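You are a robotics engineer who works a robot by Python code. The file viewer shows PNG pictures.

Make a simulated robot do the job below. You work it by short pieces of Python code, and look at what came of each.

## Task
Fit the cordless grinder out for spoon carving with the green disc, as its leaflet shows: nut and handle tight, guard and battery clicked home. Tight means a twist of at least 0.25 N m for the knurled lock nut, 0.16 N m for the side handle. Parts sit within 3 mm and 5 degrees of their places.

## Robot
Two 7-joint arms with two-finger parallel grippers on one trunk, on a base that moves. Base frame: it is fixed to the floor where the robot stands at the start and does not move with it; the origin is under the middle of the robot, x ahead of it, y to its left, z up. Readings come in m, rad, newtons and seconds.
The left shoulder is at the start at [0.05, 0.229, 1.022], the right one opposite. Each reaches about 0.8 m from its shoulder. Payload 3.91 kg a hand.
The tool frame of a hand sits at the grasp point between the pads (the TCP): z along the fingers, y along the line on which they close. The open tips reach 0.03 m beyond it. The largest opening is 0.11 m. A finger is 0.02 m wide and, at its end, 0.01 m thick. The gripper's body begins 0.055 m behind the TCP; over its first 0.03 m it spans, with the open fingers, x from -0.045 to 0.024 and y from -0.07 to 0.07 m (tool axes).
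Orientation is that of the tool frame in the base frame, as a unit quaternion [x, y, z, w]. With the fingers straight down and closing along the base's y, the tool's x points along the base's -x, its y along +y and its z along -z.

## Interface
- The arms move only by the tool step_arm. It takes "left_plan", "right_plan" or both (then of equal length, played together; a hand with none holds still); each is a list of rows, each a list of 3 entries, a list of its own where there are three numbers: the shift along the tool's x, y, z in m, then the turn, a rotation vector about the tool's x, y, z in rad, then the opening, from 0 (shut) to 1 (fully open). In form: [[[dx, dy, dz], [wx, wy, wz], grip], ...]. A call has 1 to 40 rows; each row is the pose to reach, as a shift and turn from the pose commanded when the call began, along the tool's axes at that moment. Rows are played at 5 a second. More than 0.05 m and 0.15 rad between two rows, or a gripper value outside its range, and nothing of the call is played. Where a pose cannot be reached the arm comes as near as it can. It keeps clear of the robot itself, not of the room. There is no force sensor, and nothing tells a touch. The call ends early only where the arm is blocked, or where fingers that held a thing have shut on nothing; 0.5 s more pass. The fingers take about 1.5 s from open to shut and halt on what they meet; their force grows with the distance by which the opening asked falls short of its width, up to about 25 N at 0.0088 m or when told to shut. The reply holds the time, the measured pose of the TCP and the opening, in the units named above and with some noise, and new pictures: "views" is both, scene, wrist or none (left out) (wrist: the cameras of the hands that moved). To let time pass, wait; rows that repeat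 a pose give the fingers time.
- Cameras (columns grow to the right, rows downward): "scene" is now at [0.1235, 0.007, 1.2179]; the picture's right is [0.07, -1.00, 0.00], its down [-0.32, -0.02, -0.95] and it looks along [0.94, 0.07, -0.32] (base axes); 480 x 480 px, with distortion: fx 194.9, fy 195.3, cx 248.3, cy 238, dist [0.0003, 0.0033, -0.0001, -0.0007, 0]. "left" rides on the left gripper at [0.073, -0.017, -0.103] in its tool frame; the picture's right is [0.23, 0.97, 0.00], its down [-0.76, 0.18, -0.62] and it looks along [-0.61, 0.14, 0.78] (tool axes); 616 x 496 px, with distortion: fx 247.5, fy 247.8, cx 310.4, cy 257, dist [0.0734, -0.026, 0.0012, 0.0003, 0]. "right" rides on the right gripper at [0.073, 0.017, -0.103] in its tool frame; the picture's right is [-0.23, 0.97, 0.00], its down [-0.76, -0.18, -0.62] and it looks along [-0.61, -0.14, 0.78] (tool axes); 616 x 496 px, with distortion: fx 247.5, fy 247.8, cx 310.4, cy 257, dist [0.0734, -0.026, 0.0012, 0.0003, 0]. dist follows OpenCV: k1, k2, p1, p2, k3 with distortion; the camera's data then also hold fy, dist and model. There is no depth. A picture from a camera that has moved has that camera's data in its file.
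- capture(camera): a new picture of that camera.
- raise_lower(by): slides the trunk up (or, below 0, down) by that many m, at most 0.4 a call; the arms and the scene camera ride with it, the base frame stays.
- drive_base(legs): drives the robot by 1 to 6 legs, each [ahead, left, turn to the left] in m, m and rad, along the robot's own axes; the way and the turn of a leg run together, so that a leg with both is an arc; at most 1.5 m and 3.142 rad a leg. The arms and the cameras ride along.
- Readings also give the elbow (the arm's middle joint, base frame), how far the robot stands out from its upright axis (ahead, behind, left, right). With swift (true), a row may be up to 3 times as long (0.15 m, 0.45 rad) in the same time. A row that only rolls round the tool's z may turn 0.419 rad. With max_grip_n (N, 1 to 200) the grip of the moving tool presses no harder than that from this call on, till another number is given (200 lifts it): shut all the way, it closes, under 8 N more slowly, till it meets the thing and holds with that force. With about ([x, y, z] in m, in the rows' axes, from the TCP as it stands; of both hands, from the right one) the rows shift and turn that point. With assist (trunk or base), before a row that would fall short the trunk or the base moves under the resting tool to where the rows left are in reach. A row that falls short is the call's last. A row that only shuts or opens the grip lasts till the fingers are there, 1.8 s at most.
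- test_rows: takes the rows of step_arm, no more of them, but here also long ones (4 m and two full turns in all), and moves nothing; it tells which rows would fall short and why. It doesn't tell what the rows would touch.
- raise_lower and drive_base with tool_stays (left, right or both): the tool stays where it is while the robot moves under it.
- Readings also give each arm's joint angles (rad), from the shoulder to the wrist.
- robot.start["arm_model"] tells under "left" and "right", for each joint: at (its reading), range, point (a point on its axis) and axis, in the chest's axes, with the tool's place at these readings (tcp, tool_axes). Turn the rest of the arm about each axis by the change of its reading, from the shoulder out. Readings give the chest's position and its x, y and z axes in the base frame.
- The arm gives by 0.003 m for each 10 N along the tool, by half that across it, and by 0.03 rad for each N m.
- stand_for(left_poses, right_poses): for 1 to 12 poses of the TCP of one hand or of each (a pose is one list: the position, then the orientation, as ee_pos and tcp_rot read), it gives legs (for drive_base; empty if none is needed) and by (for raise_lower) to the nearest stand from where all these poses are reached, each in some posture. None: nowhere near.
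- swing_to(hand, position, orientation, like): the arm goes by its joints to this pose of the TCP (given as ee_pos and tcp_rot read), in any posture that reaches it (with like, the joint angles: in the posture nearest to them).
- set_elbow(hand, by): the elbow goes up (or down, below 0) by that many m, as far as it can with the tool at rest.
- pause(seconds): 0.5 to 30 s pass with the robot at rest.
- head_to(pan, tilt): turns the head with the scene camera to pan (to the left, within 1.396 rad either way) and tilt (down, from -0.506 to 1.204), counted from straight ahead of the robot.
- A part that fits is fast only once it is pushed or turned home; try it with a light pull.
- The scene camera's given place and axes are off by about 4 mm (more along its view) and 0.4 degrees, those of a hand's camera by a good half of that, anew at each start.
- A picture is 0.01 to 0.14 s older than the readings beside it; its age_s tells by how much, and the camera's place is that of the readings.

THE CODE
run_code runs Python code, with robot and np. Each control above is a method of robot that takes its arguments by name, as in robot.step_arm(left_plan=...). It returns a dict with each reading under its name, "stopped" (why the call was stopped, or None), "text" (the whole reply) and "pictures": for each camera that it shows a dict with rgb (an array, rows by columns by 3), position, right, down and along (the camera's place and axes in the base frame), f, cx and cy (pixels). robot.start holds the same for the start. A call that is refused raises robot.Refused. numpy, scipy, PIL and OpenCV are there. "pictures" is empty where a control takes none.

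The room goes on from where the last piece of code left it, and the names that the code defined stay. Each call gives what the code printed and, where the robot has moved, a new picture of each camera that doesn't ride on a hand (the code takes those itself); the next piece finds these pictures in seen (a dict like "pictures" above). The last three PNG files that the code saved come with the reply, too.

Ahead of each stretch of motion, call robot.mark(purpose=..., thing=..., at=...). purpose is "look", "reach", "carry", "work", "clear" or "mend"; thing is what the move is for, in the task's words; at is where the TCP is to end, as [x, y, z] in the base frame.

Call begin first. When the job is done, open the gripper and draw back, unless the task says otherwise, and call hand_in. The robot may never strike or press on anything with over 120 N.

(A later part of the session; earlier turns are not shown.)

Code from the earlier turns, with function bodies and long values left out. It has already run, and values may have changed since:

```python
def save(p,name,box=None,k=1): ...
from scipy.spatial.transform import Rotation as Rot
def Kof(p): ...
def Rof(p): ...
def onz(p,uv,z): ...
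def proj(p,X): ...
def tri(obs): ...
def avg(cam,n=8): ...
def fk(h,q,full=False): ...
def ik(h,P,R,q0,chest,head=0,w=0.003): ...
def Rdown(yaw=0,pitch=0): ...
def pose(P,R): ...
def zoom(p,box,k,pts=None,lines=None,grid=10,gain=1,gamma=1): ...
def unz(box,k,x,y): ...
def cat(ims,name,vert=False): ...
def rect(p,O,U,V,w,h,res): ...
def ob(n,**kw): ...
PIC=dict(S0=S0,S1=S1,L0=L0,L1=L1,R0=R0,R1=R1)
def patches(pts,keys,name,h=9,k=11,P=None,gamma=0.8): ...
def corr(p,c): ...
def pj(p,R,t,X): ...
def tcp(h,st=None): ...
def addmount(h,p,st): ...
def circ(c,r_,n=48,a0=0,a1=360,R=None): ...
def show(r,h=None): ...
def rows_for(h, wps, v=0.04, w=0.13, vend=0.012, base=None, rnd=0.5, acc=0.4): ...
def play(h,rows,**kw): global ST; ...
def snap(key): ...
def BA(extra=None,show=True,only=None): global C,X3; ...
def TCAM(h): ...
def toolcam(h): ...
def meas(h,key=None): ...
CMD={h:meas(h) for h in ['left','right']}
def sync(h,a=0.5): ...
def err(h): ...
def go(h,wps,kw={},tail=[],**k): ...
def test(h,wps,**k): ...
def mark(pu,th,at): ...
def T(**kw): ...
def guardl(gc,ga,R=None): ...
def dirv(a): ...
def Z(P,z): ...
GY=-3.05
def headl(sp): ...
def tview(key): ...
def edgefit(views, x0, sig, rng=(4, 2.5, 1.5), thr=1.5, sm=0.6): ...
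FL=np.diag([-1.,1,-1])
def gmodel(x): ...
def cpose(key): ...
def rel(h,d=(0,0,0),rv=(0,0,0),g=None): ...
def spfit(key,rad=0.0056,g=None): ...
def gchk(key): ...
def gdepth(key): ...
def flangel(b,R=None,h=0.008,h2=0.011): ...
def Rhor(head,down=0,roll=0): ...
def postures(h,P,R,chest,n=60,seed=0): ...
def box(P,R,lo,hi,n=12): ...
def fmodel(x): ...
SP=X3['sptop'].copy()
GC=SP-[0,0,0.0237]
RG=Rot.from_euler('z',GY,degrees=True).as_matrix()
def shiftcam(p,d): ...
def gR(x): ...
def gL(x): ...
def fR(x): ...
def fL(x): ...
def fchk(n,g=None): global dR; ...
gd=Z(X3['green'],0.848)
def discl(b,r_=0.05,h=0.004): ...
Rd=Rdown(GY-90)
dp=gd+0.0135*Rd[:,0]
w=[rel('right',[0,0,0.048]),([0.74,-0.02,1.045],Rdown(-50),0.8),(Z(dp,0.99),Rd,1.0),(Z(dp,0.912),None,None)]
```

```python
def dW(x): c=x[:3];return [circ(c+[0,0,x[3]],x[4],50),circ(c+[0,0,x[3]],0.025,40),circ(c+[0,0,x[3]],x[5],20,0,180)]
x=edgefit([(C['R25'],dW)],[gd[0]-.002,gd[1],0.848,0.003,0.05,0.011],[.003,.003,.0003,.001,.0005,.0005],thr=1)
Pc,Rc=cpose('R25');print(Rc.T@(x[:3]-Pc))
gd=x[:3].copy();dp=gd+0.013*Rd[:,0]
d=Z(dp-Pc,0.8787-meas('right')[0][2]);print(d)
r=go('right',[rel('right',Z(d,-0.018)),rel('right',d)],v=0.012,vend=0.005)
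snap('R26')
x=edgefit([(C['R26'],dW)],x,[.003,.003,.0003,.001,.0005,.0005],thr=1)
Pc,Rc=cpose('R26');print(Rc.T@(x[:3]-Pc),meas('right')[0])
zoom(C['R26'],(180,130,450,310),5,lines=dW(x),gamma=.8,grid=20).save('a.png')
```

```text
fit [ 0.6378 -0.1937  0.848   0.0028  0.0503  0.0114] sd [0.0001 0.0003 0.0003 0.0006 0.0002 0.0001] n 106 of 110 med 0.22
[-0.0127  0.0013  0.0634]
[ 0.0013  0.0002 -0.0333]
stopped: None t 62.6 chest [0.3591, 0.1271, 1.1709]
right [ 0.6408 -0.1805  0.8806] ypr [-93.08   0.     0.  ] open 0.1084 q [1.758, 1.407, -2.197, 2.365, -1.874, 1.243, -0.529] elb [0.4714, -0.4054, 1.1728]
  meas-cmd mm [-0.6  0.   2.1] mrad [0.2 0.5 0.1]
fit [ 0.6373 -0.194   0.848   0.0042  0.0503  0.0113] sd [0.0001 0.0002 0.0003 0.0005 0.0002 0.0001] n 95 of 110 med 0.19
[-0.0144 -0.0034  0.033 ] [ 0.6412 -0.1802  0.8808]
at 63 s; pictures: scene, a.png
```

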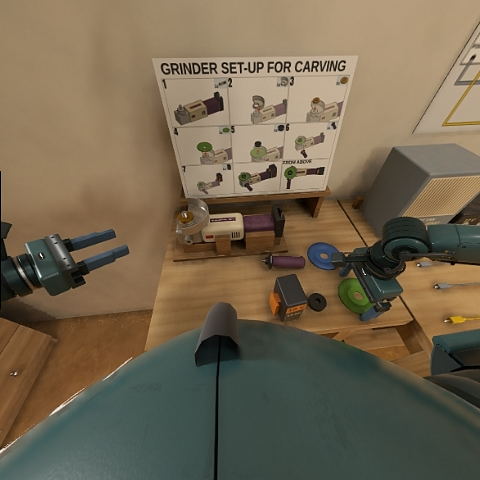

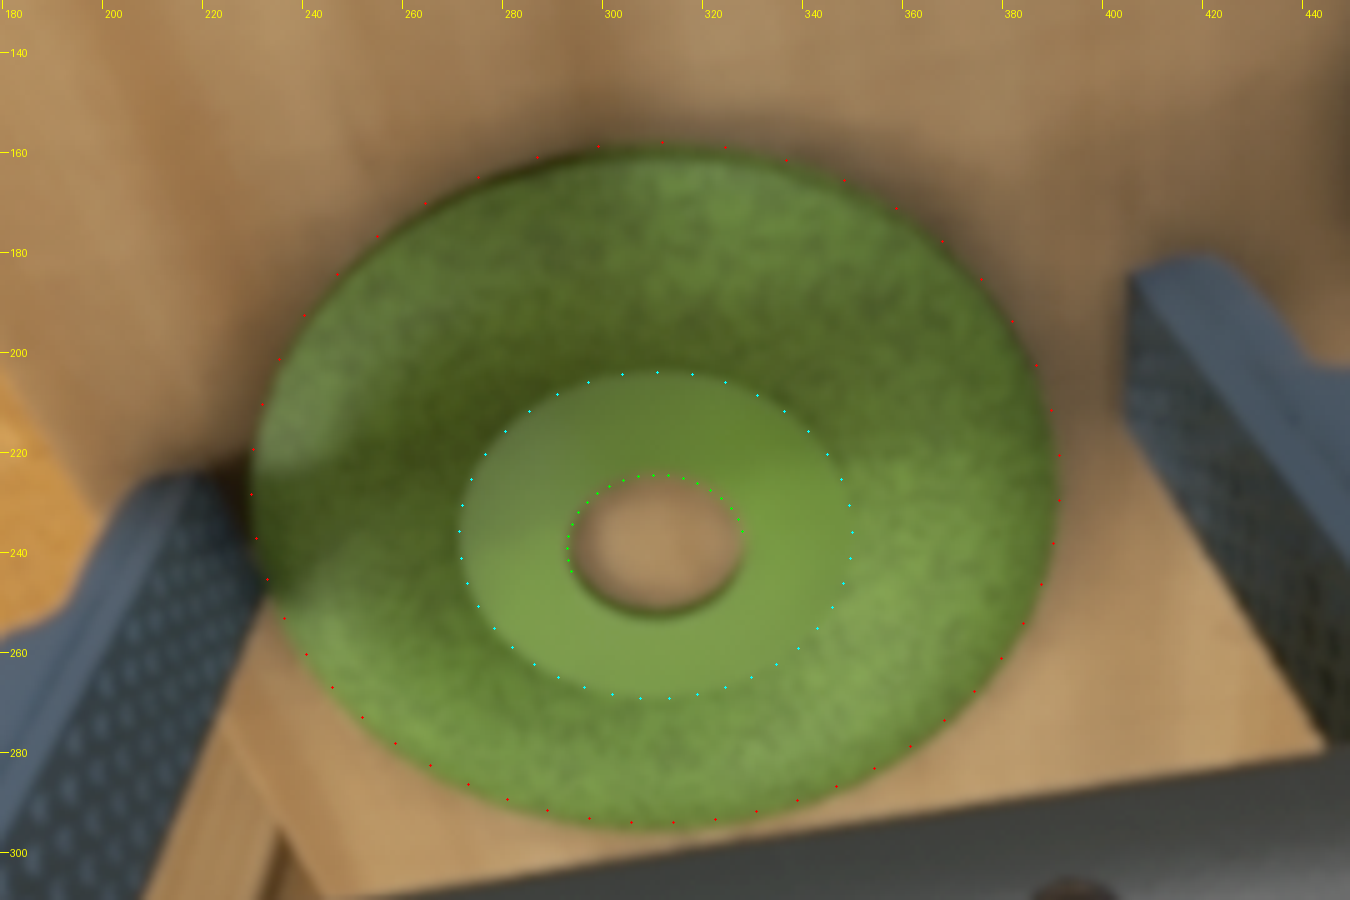

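```python
def dT(x):
    R=FL@Rot.from_rotvec([x[3],x[4],0]).as_matrix();c=x[:3]
    return [circ(c,0.05,30,-80,80,R=R),circ(c-R@[0,0,x[5]],0.05,24,130,230,R=R),circ(c,0.025,40,R=R),circ(c,0.0112,14,100,260,R=R),circ(c-R@[0,0,x[5]],0.0112,12,-60,60,R=R)]
xd=edgefit([(tview('R26'),dT)],[-.0144,-.0034,.029,0,0,.003],[.003,.003,.003,.003,.003,.002],thr=1)
r=go('right',[rel('right',[-0.0025,-0.0012,-0.0015])],v=0.004)
snap('R27')
xd=edgefit([(tview('R27'),dT)],xd+[.001,.002,-.001,0,0,0],[.003,.003,.003,.003,.003,.002],thr=1)
zoom(tview('R27'),(180,130,450,310),5,lines=dT(xd),gamma=.8,grid=20).save('a.png')
```

```text
fit [-0.0146 -0.0034  0.0285 -0.0008 -0.0364  0.0008] sd [0.0002 0.0001 0.0003 0.003  0.0058 0.0003] n 106 of 120 med 0.28
stopped: None t 63.2 chest [0.3603, 0.1286, 1.1712]
right [ 0.6405 -0.1806  0.8806] ypr [-93.24   0.08  -0.08] open 0.1077 q [1.756, 1.414, -2.196, 2.367, -1.874, 1.243, -0.532] elb [0.4707, -0.4069, 1.1716]
  meas-cmd mm [1.7 0.9 3.6] mrad [ 2.1  0.2 -2.5]
fit [-0.0145 -0.003   0.0284 -0.0013 -0.0365  0.0008] sd [0.0001 0.0001 0.0002 0.0028 0.0026 0.0003] n 108 of 120 med 0.29
at 63 s; pictures: scene, a.png
```

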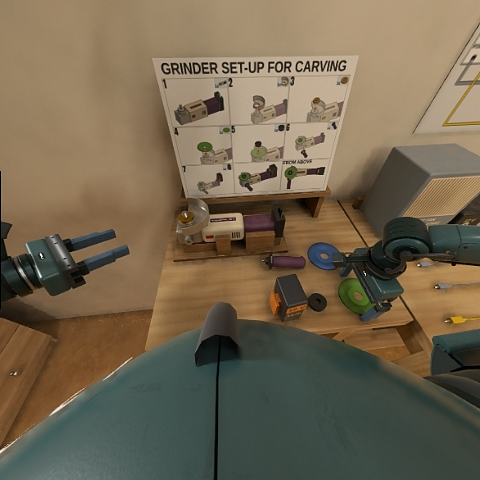

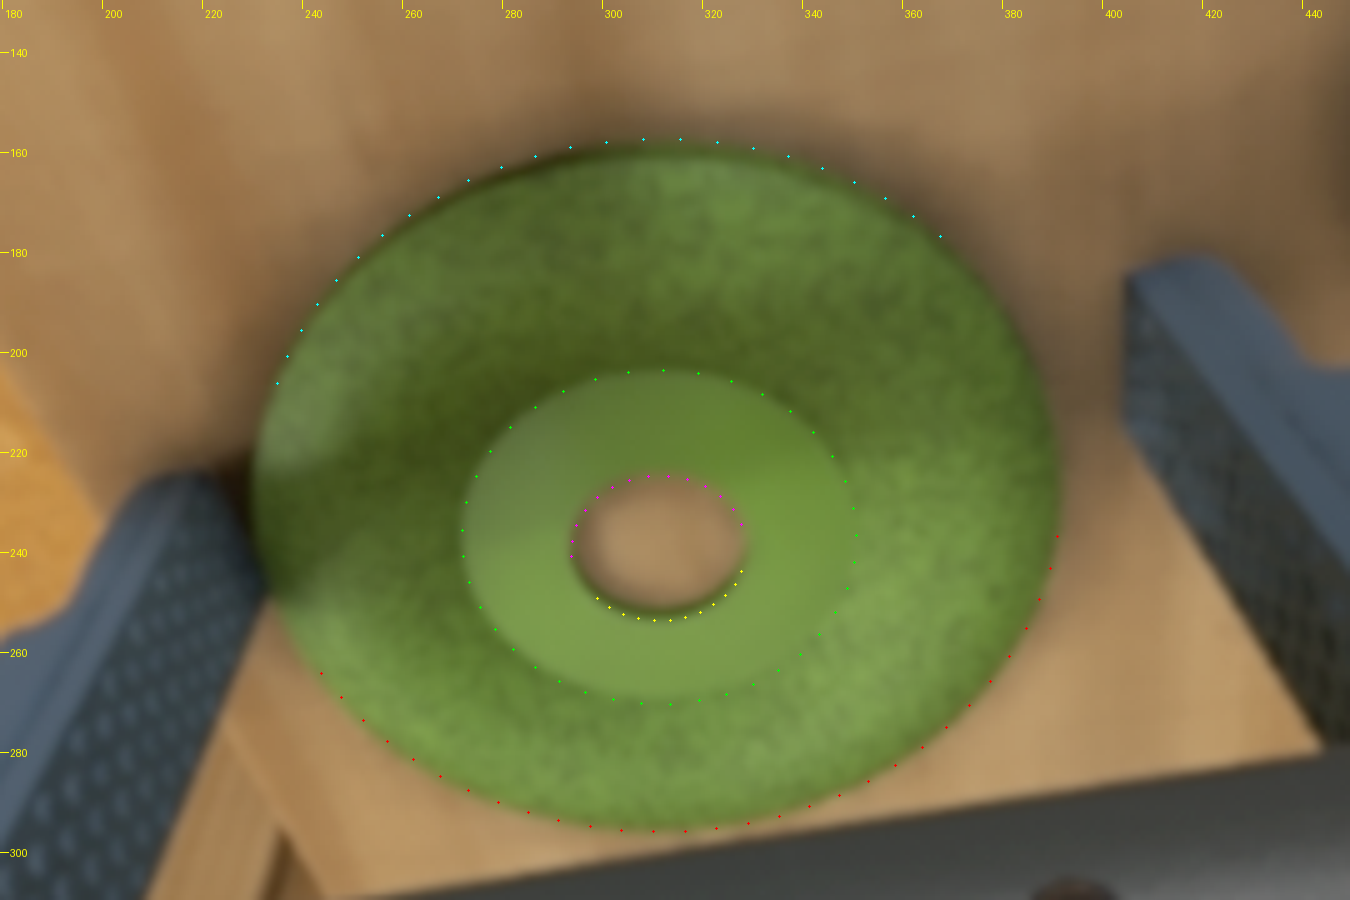

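```python
r=go('right',[rel('right',[0,0,0.0047]),rel('right',[-0.0012,-0.0003,0.0047])],v=0.004)
snap('R28')
xd=edgefit([(tview('R28'),dT)],xd+[.001,.002,.001,0,0,0],[.003,.003,.003,.003,.003,.002],thr=1)
zoom(tview('R28'),(180,130,450,310),5,lines=dT(xd),gamma=.8,grid=20).save('a.png')
```

```text
stopped: None t 64.0 chest [0.3588, 0.128, 1.1703]
right [ 0.6382 -0.1817  0.8801] ypr [-93.08  -0.16   0.  ] open 0.1083 q [1.754, 1.421, -2.196, 2.379, -1.883, 1.25, -0.529] elb [0.4652, -0.4071, 1.1727]
  meas-cmd mm [-0.7  0.6 -1. ] mrad [-2.  -0.1 -1.2]
fit [-0.0132  0.0009  0.0286 -0.0011 -0.037   0.0007] sd [0.0001 0.0001 0.0002 0.0027 0.0027 0.0003] n 109 of 120 med 0.26
at 64 s; pictures: scene, a.png
```

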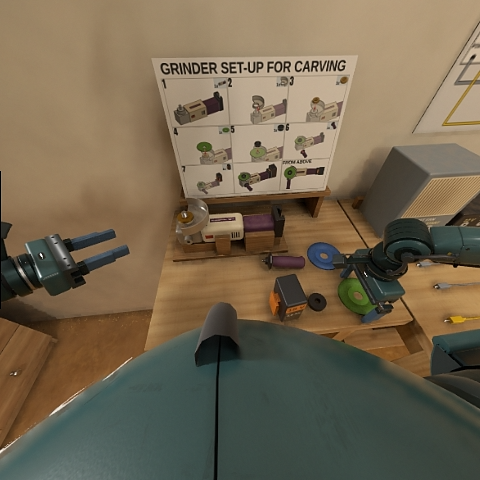

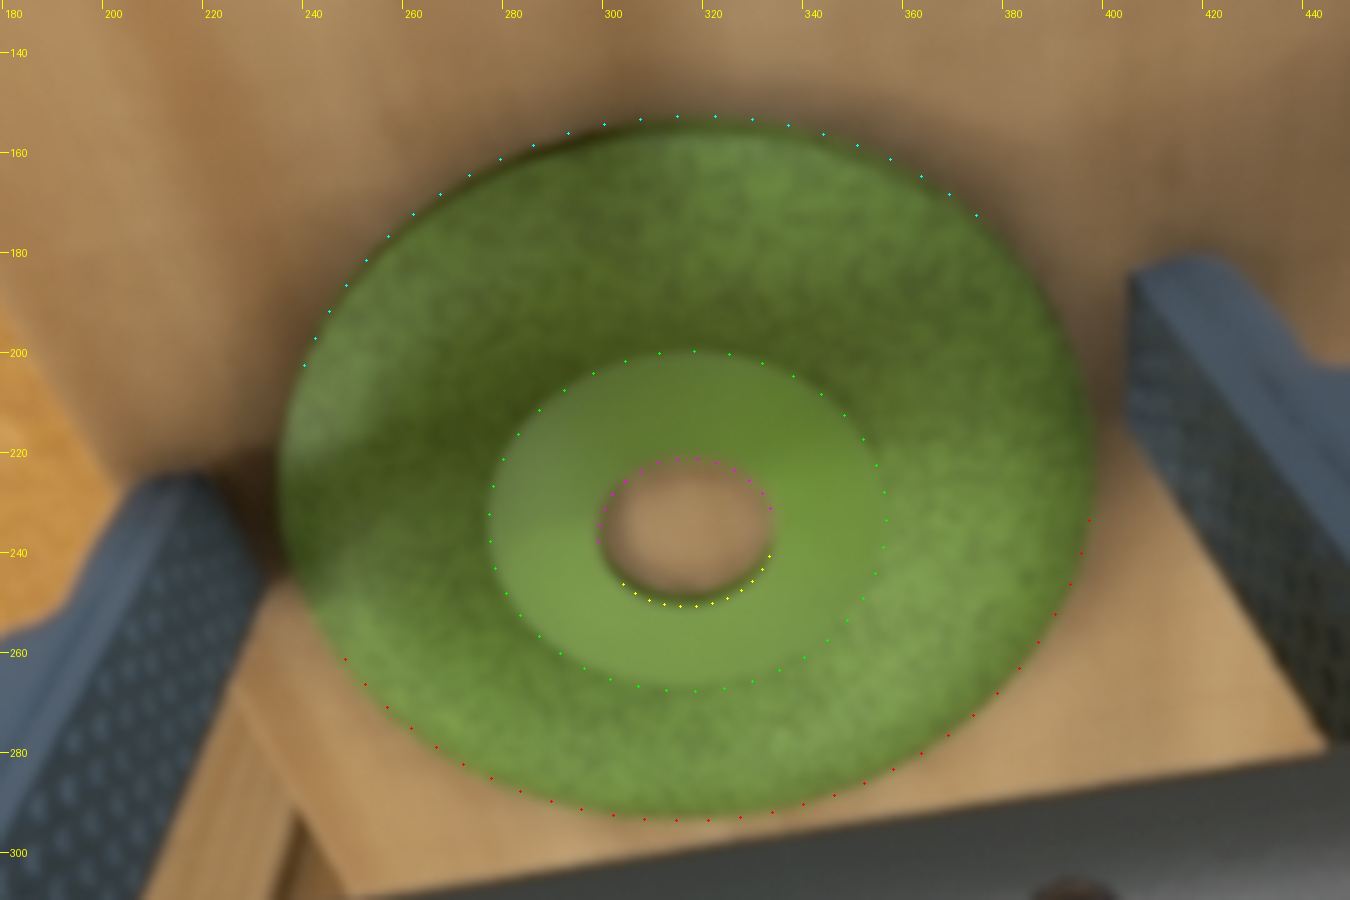

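```python
r=go('right',[rel('right',[0,0,-0.0017])],v=0.004)
snap('R29')
xd=edgefit([(tview('R29'),dT)],xd,[.003,.003,.003,.003,.003,.002],thr=1)
zoom(tview('R29'),(180,130,450,310),5,lines=dT(xd),gamma=.8,grid=20).save('a.png')
```

```text
stopped: None t 64.6 chest [0.3588, 0.1281, 1.1705]
right [ 0.6382 -0.1816  0.8801] ypr [-93.08  -0.16   0.  ] open 0.1083 q [1.754, 1.421, -2.196, 2.379, -1.883, 1.25, -0.527] elb [0.4652, -0.4071, 1.1727]
  meas-cmd mm [-0.7  0.7  0.7] mrad [-2.3 -0.1 -1.2]
fit [-0.0132  0.0009  0.0286 -0.001  -0.0368  0.0008] sd [0.0001 0.0001 0.0002 0.0027 0.0026 0.0002] n 109 of 120 med 0.22
at 65 s; pictures: scene, a.png
```

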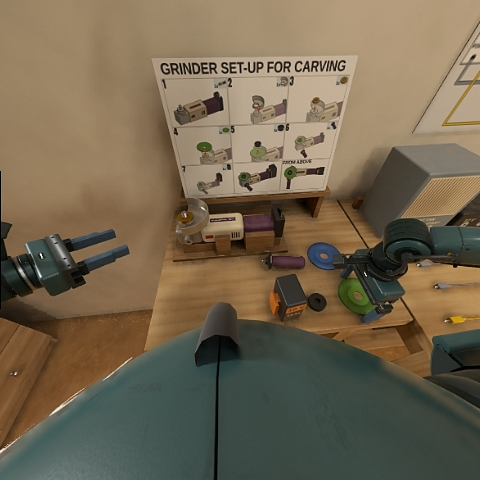

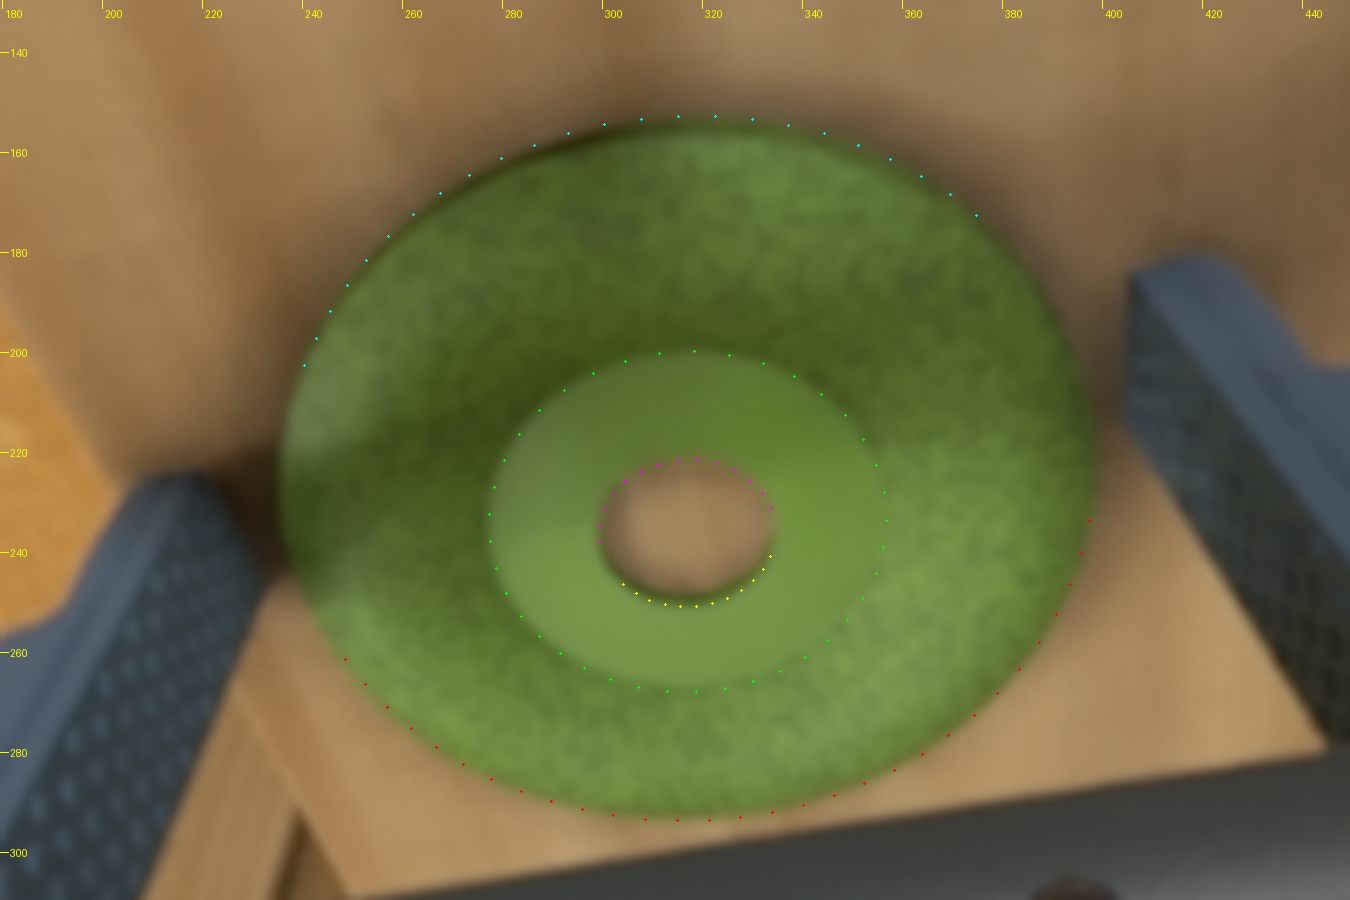

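```python
r=go('right',[rel('right',[0.0004,0,0.0016])],v=0.004,tail=[0.0],kw=dict(max_grip_n=7))
snap('R30')
xd=edgefit([(tview('R30'),dT)],xd,[.003,.003,.003,.03,.03,.002],thr=1)
zoom(tview('R30'),(180,130,450,310),5,lines=dT(xd),gamma=.8,grid=20).save('a.png')
```

```text
stopped: None t 66.1 chest [0.3589, 0.1281, 1.1704]
right [ 0.6386 -0.1822  0.8801] ypr [-93.08  -0.08   0.08] open 0.0991 q [1.752, 1.424, -2.194, 2.377, -1.881, 1.25, -0.534] elb [0.4639, -0.4084, 1.1719]
  meas-cmd mm [-0.6  0.2 -0.9] mrad [-0.9 -0.9 -0.4]
fit [-0.0126 -0.0001  0.0285  0.0006 -0.0369  0.0007] sd [0.0002 0.0001 0.0003 0.0063 0.0056 0.0003] n 111 of 120 med 0.27
at 66 s; pictures: scene, a.png
```

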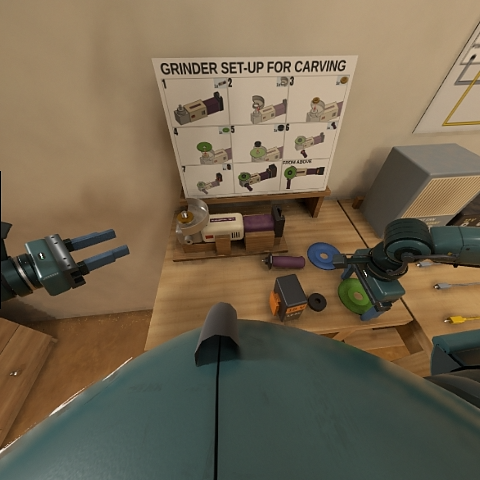

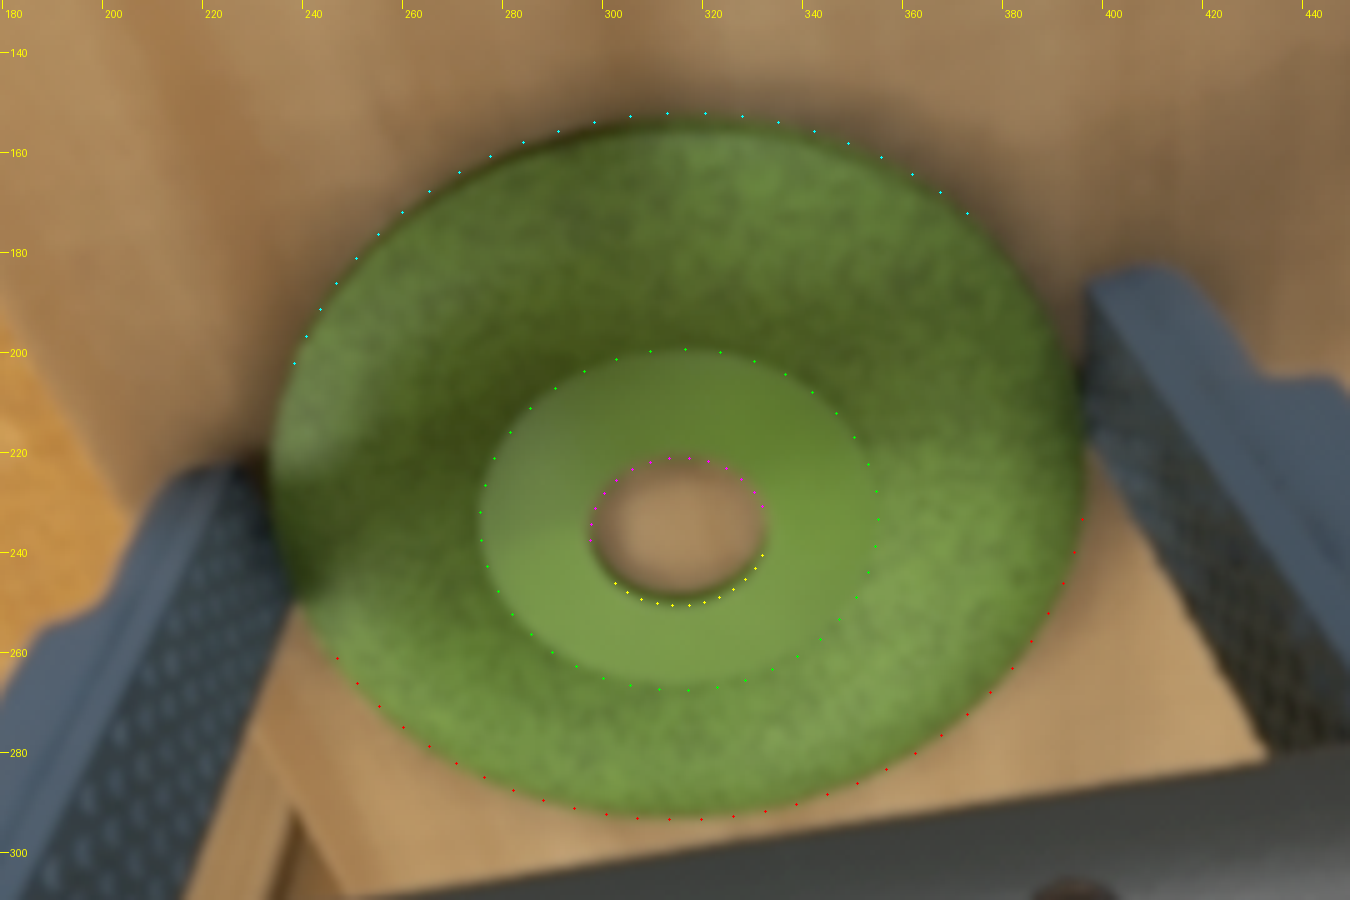

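```python
xd0=xd.copy()
tp=SP+0.0125*Rd[:,0]
mark('carry','green disc',Z(tp,1.008))
r=go('right',[rel('right',[0,0,0.022])],v=0.008,kw=dict(max_grip_n=11))
snap('R31')
xd=edgefit([(tview('R31'),dT)],xd,[.003,.003,.003,.03,.03,.002],thr=1)
zoom(tview('R31'),(180,130,450,310),5,lines=dT(xd0),gamma=.8,grid=20).save('a.png')
```

```text
stopped: None t 67.3 chest [0.3591, 0.1278, 1.1704]
right [ 0.6376 -0.1816  0.9019] ypr [-93.08   0.08   0.08] open 0.0992 q [1.796, 1.456, -2.145, 2.407, -1.82, 1.318, -0.552] elb [0.4581, -0.4072, 1.1709]
  meas-cmd mm [-1.4  0.6 -2. ] mrad [ 1.8 -1.3 -0.5]
fit [-0.0128 -0.0001  0.0285 -0.0015 -0.0343  0.0014] sd [0.0002 0.0001 0.0003 0.0055 0.0056 0.0003] n 105 of 120 med 0.26
at 67 s; pictures: scene, a.png
```

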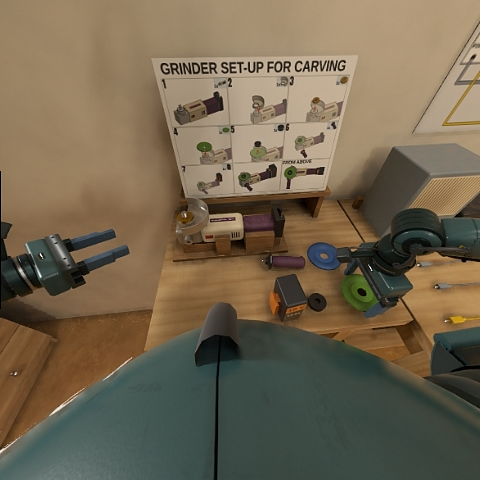

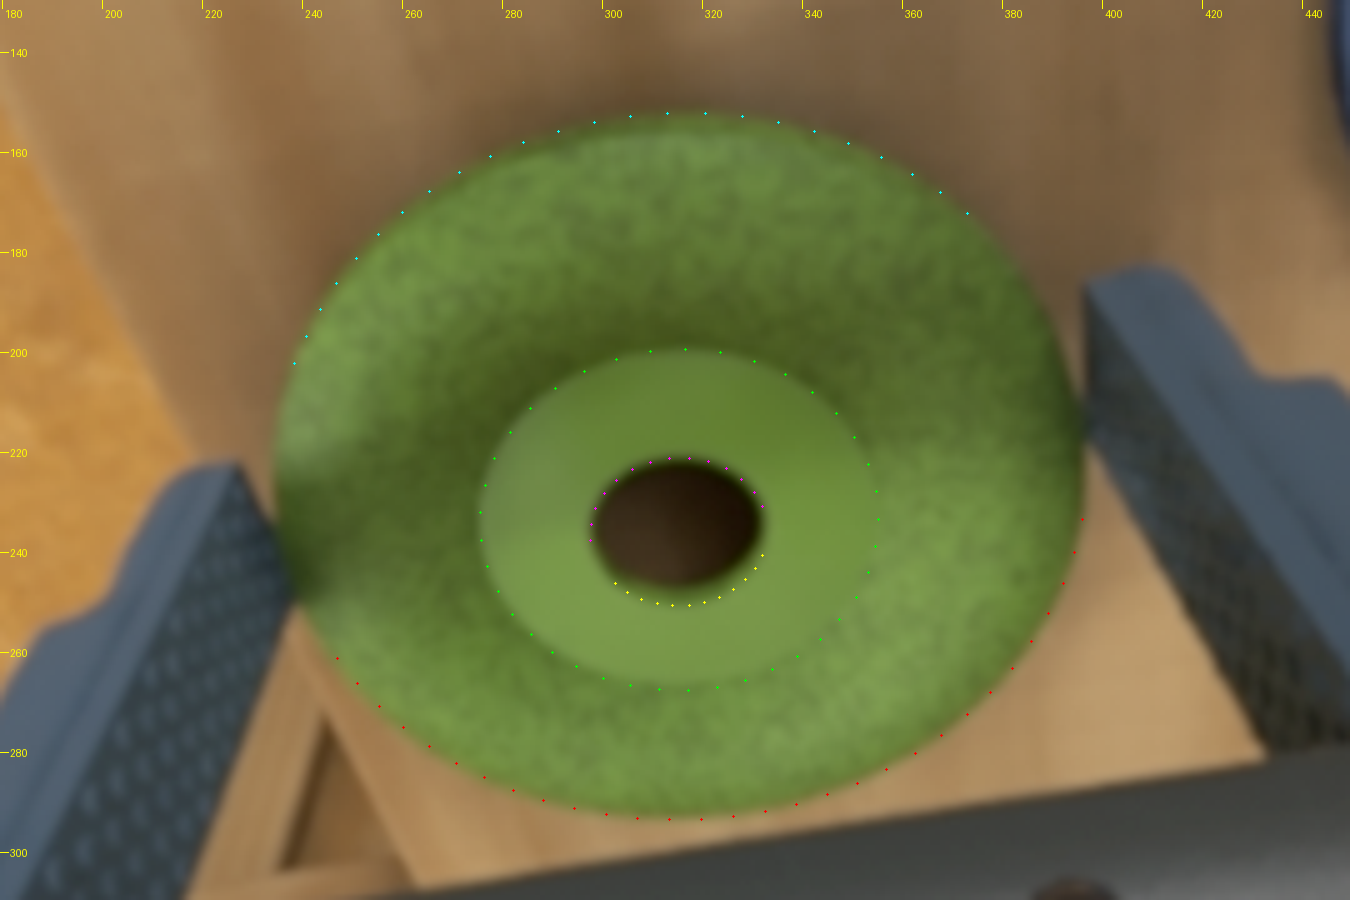

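```python
AXC=np.array([0.8658,0.2213,0]);tp=AXC+0.012*Rd[:,0]
w=[([0.665,-0.17,0.99],None,None),([0.75,-0.02,1.05],None,None),(Z(tp,1.055),None,None),(Z(tp,1.032),None,None)]
test('right',w,v=0.03)
r=go('right',w,v=0.03)
snap('R32');snap('L32')
xd=edgefit([(tview('R32'),dT)],xd,[.003,.003,.003,.03,.03,.002],thr=1)
Pc,Rc=cpose('R32');dc=Pc+Rc@np.array([-0.0118,0,0.0305]);print(dc-SP)
zoom(C['R32'],(180,130,450,310),5,lines=guardl(GC,GY-90)[2:4]+[circ(SP,.0056,20)],gamma=.8,grid=20).save('a.png')
zoom(dict(C['L18'],rgb=PIC['L32']['rgb']),(260,60,410,180),8,lines=discl(dc)[:3],gamma=.8).save('b.png')
```

```text
22 rows: every row is in reach
stopped: None t 72.1 chest [0.3596, 0.1282, 1.1721]
right [0.8675 0.2319 1.0302] ypr [-93.08  -0.08   0.08] open 0.0992 q [1.768, -0.218, -1.749, 0.867, -1.283, 1.529, -0.468] elb [0.7012, -0.0202, 1.2268]
  meas-cmd mm [ 1.3 -1.2 -1.7] mrad [-0.7 -0.5  1.1]
fit [-0.0133 -0.0004  0.0296 -0.0037 -0.0432  0.0035] sd [0.0002 0.0001 0.0003 0.0061 0.0057 0.0003] n 104 of 120 med 0.32
[0.0009 0.0015 0.008 ]
at 72 s; pictures: scene, a.png, b.png
```

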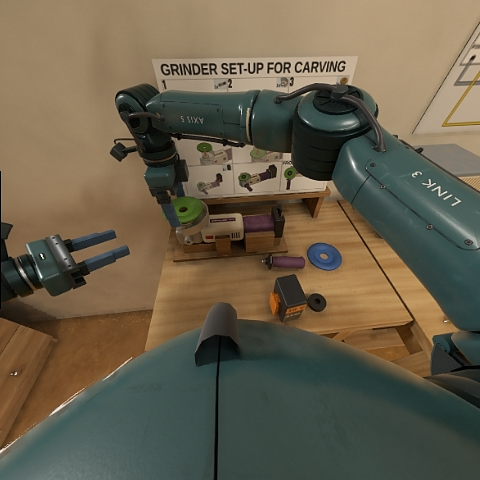

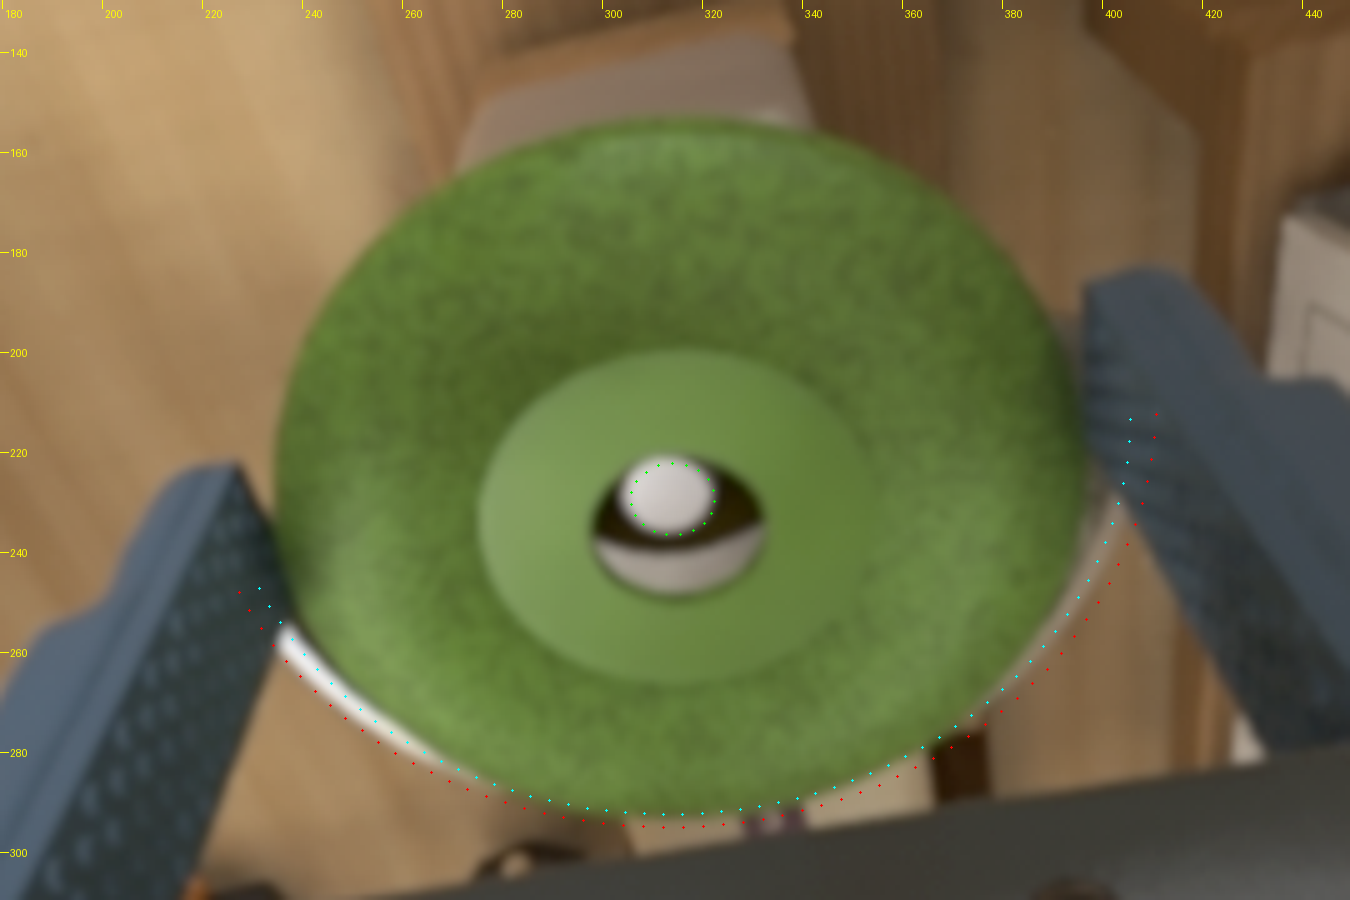

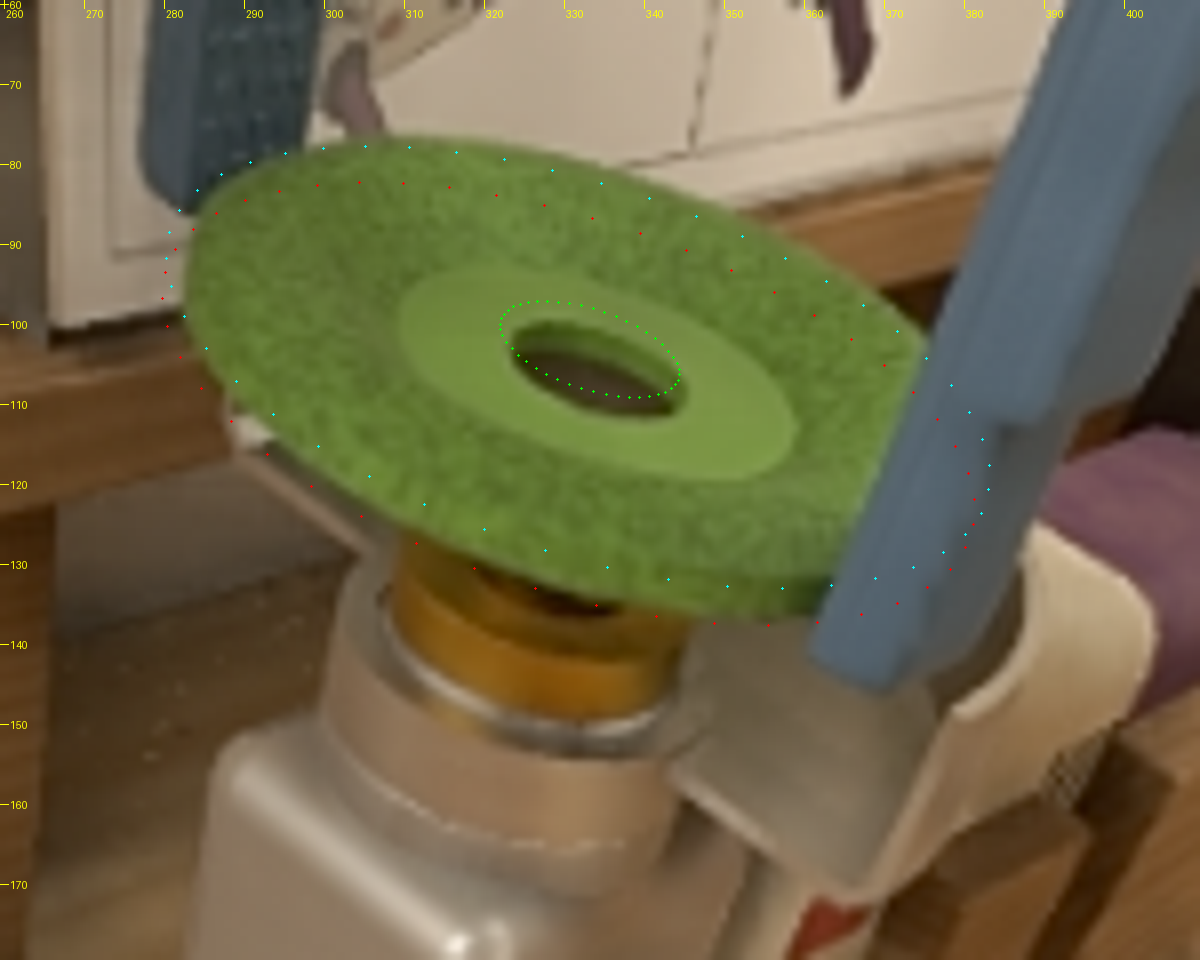

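```python
def sR(x): return [circ(SP+x[:3],0.006,24,-200,20)]+[circ(GC+x[:3]+[0,0,.025],r_,14,a,b,R=RG) for r_,a,b in [(0.061,192,235),(0.061,305,345)]]
dR=edgefit([(C['R32'],sR)],[-.0007,0.0005,0],[.002,.002,.0005],rng=(2,1.5),thr=1)
cR=shiftcam(C['R32'],dR);cL=dict(C['L18'],rgb=PIC['L32']['rgb'])
x=edgefit([(cR,lambda x:[circ(x[:3],0.025,40),circ(x[:3],x[3],16,20,160)]),(cL,lambda x:[circ(x[:3],0.025,40),circ(x[:3],x[3],24)])],np.r_[dc+[0,0,.002]-dR,0.0112],[.002,.002,.002,.0005],rng=(2.5,1.5),thr=1)
print('hub top - spindle top',x[:3]-SP,'in tool',Rc.T@(x[:3]-(Pc-dR)))
for sy in (-1,1): print('finger edge in grinder frame',RG.T@(Pc-dR+Rc@np.array([-.01,sy*.059,.03])-SP))
cat([zoom(cR,(220,180,420,310),4,lines=sR(np.zeros(3))+[circ(x[:3],0.025,40),circ(x[:3],x[3],24)]),zoom(cL,(275,70,395,160),5.5,lines=[circ(x[:3],0.025,40),circ(x[:3],x[3],24)])],'a.png')
```

```text
fit [-0.0007  0.0002 -0.0009] sd [0.0001 0.0003 0.0003] n 50 of 52 med 0.1
fit [0.8676 0.2191 1.0015 0.011 ] sd [0.0001 0.0002 0.0001 0.0002] n 111 of 120 med 0.38
hub top - spindle top [0.001  0.     0.0095] in tool [-0.0131 -0.0006  0.0298]
finger edge in grinder frame [-0.0574  0.0031  0.0094]
finger edge in grinder frame [0.0606 0.0034 0.0093]
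at 72 s; pictures: a.png
```

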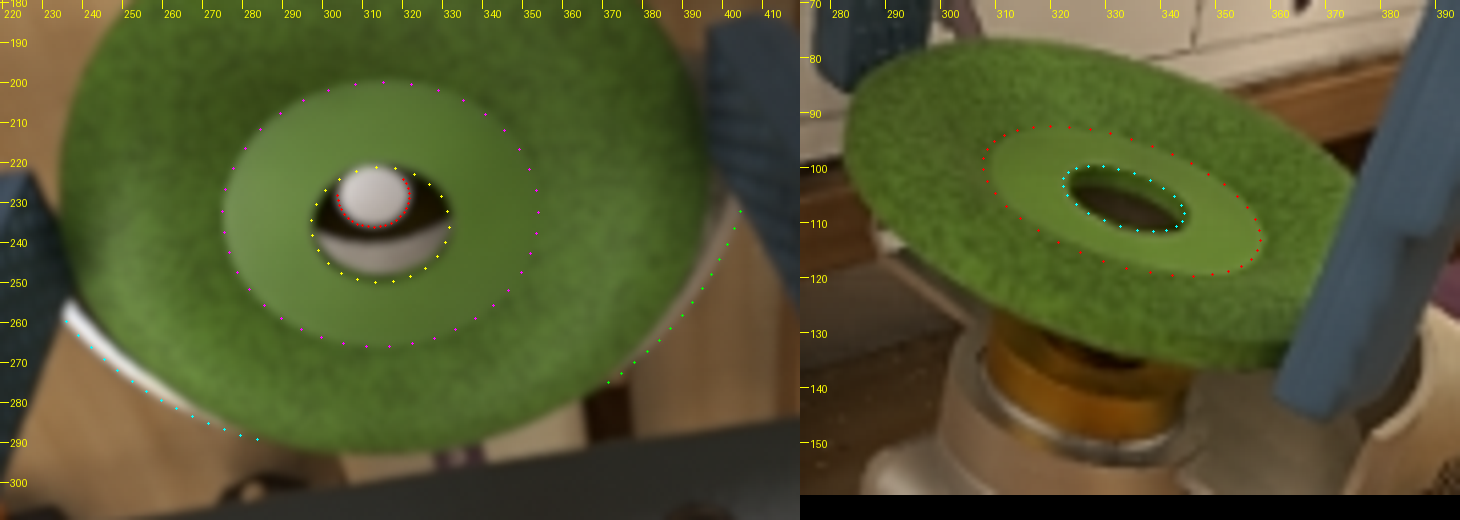

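```python
def dchk(n):
    global dR
    k='R%d'%n;kl='L%d'%n;snap(k);snap(kl);cL=dict(C['L18'],rgb=PIC[kl]['rgb'])
    Pc,Rc=cpose(k);dR=edgefit([(C[k],sR)],dR,[.002,.002,.0005],rng=(2.5,1.5),thr=1);cR=shiftcam(C[k],dR)
    x=edgefit([(cR,lambda x:[circ(x[:3],0.025,40)]),(cL,lambda x:[circ(x[:3],0.025,40)])],Pc-dR+Rc@[-.013,-.0005,.0295],[.002,.002,.002],rng=(2.5,1.5),thr=1)
    print('hub top - spindle top',x[:3]-SP,'in tool',Rc.T@(x[:3]-(Pc-dR)))
    cat([zoom(cR,(220,180,420,310),4,lines=sR(np.zeros(3))+[circ(x[:3],0.025,40)]),zoom(cL,(275,75,395,175),5.5,lines=[circ(x[:3],0.025,40)])],'a.png')
    cat([zoom(cR,(288,210,342,264),13,gamma=.7),zoom(cL,(310,100,354,144),16,gamma=.7)],'b.png')
r=go('right',[rel('right',[-0.001,0,-0.0155])],v=0.005,vend=0.004)
dchk(33)
```

```text
stopped: None t 73.7 chest [0.3596, 0.1282, 1.1721]
right [0.8663 0.2315 1.0145] ypr [-93.08  -0.08   0.08] open 0.0992 q [1.742, -0.216, -1.763, 0.881, -1.297, 1.503, -0.456] elb [0.7007, -0.0207, 1.2185]
  meas-cmd mm [ 0.8 -1.6 -2.2] mrad [ 0.4 -0.7 -0.3]
fit [-0.0011 -0.0006 -0.0009] sd [0.0001 0.0003 0.0002] n 51 of 52 med 0.11
fit [0.8659 0.2196 0.9851] sd [0.0001 0.0002 0.0002] n 74 of 80 med 0.26
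hub top - spindle top [-0.0006  0.0006 -0.0068] in tool [-0.013  -0.0006  0.0298]
at 74 s; pictures: scene, a.png, b.png
```

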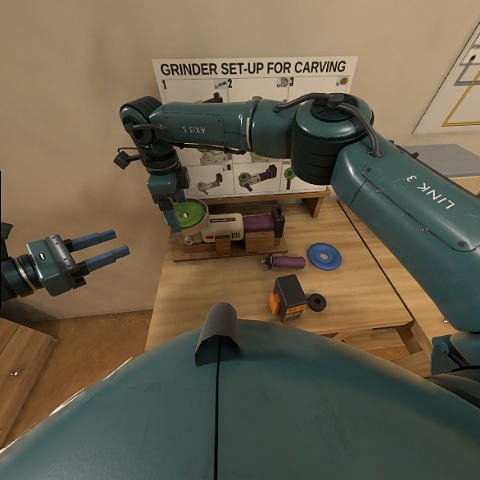

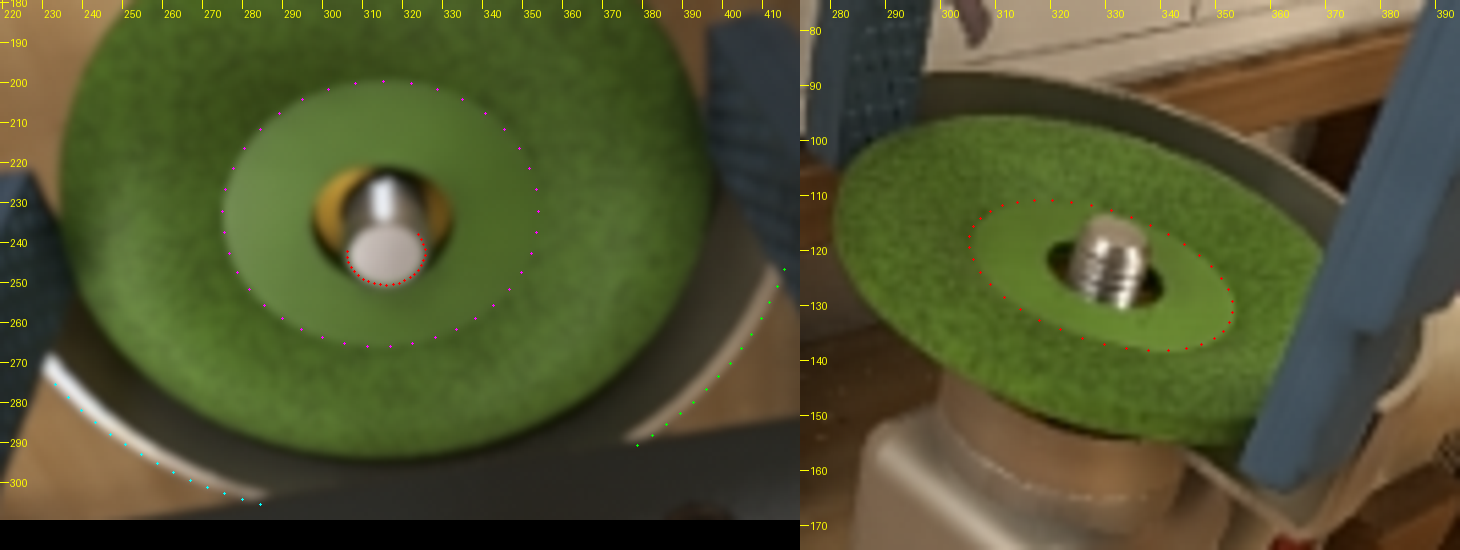

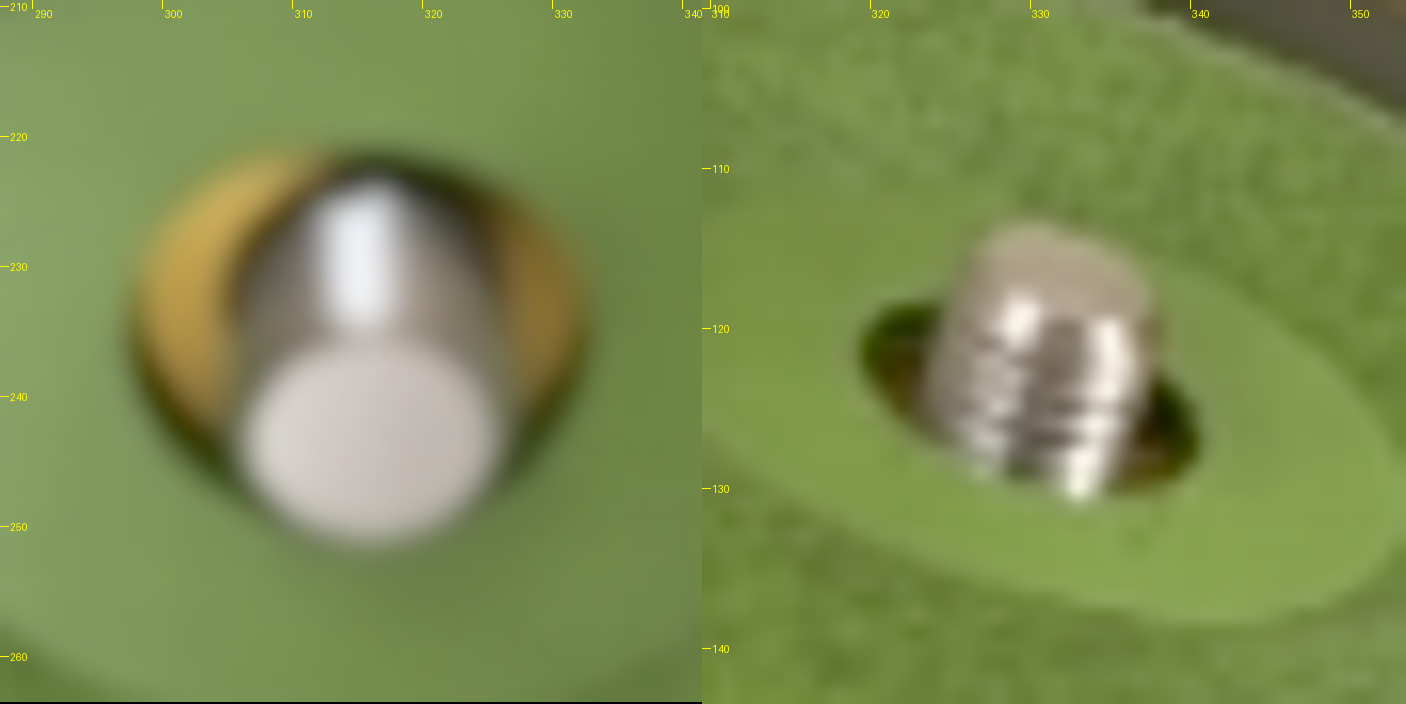

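```python
r=go('right',[rel('right',[0.0005,-0.0004,-0.001]),rel('right',[0.0005,-0.0004,-0.0046])],v=0.002,vend=0.003)
dchk(34)
```

```text
stopped: None t 74.7 chest [0.3593, 0.1282, 1.1722]
right [0.8671 0.2329 1.009 ] ypr [-93.08  -0.08   0.08] open 0.0992 q [1.733, -0.22, -1.768, 0.873, -1.3, 1.497, -0.461] elb [0.7023, -0.0184, 1.2181]
  meas-cmd mm [ 1.8  0.2 -2.2] mrad [-0.6 -1.6  0.4]
fit [ 0.0002  0.0005 -0.0007] sd [0.0001 0.0003 0.0002] n 48 of 52 med 0.14
fit [0.8671 0.2197 0.981 ] sd [0.0001 0.0002 0.0002] n 74 of 80 med 0.22
hub top - spindle top [ 0.0005  0.0007 -0.0109] in tool [-0.0131 -0.0006  0.0299]
at 75 s; pictures: scene, a.png, b.png
```

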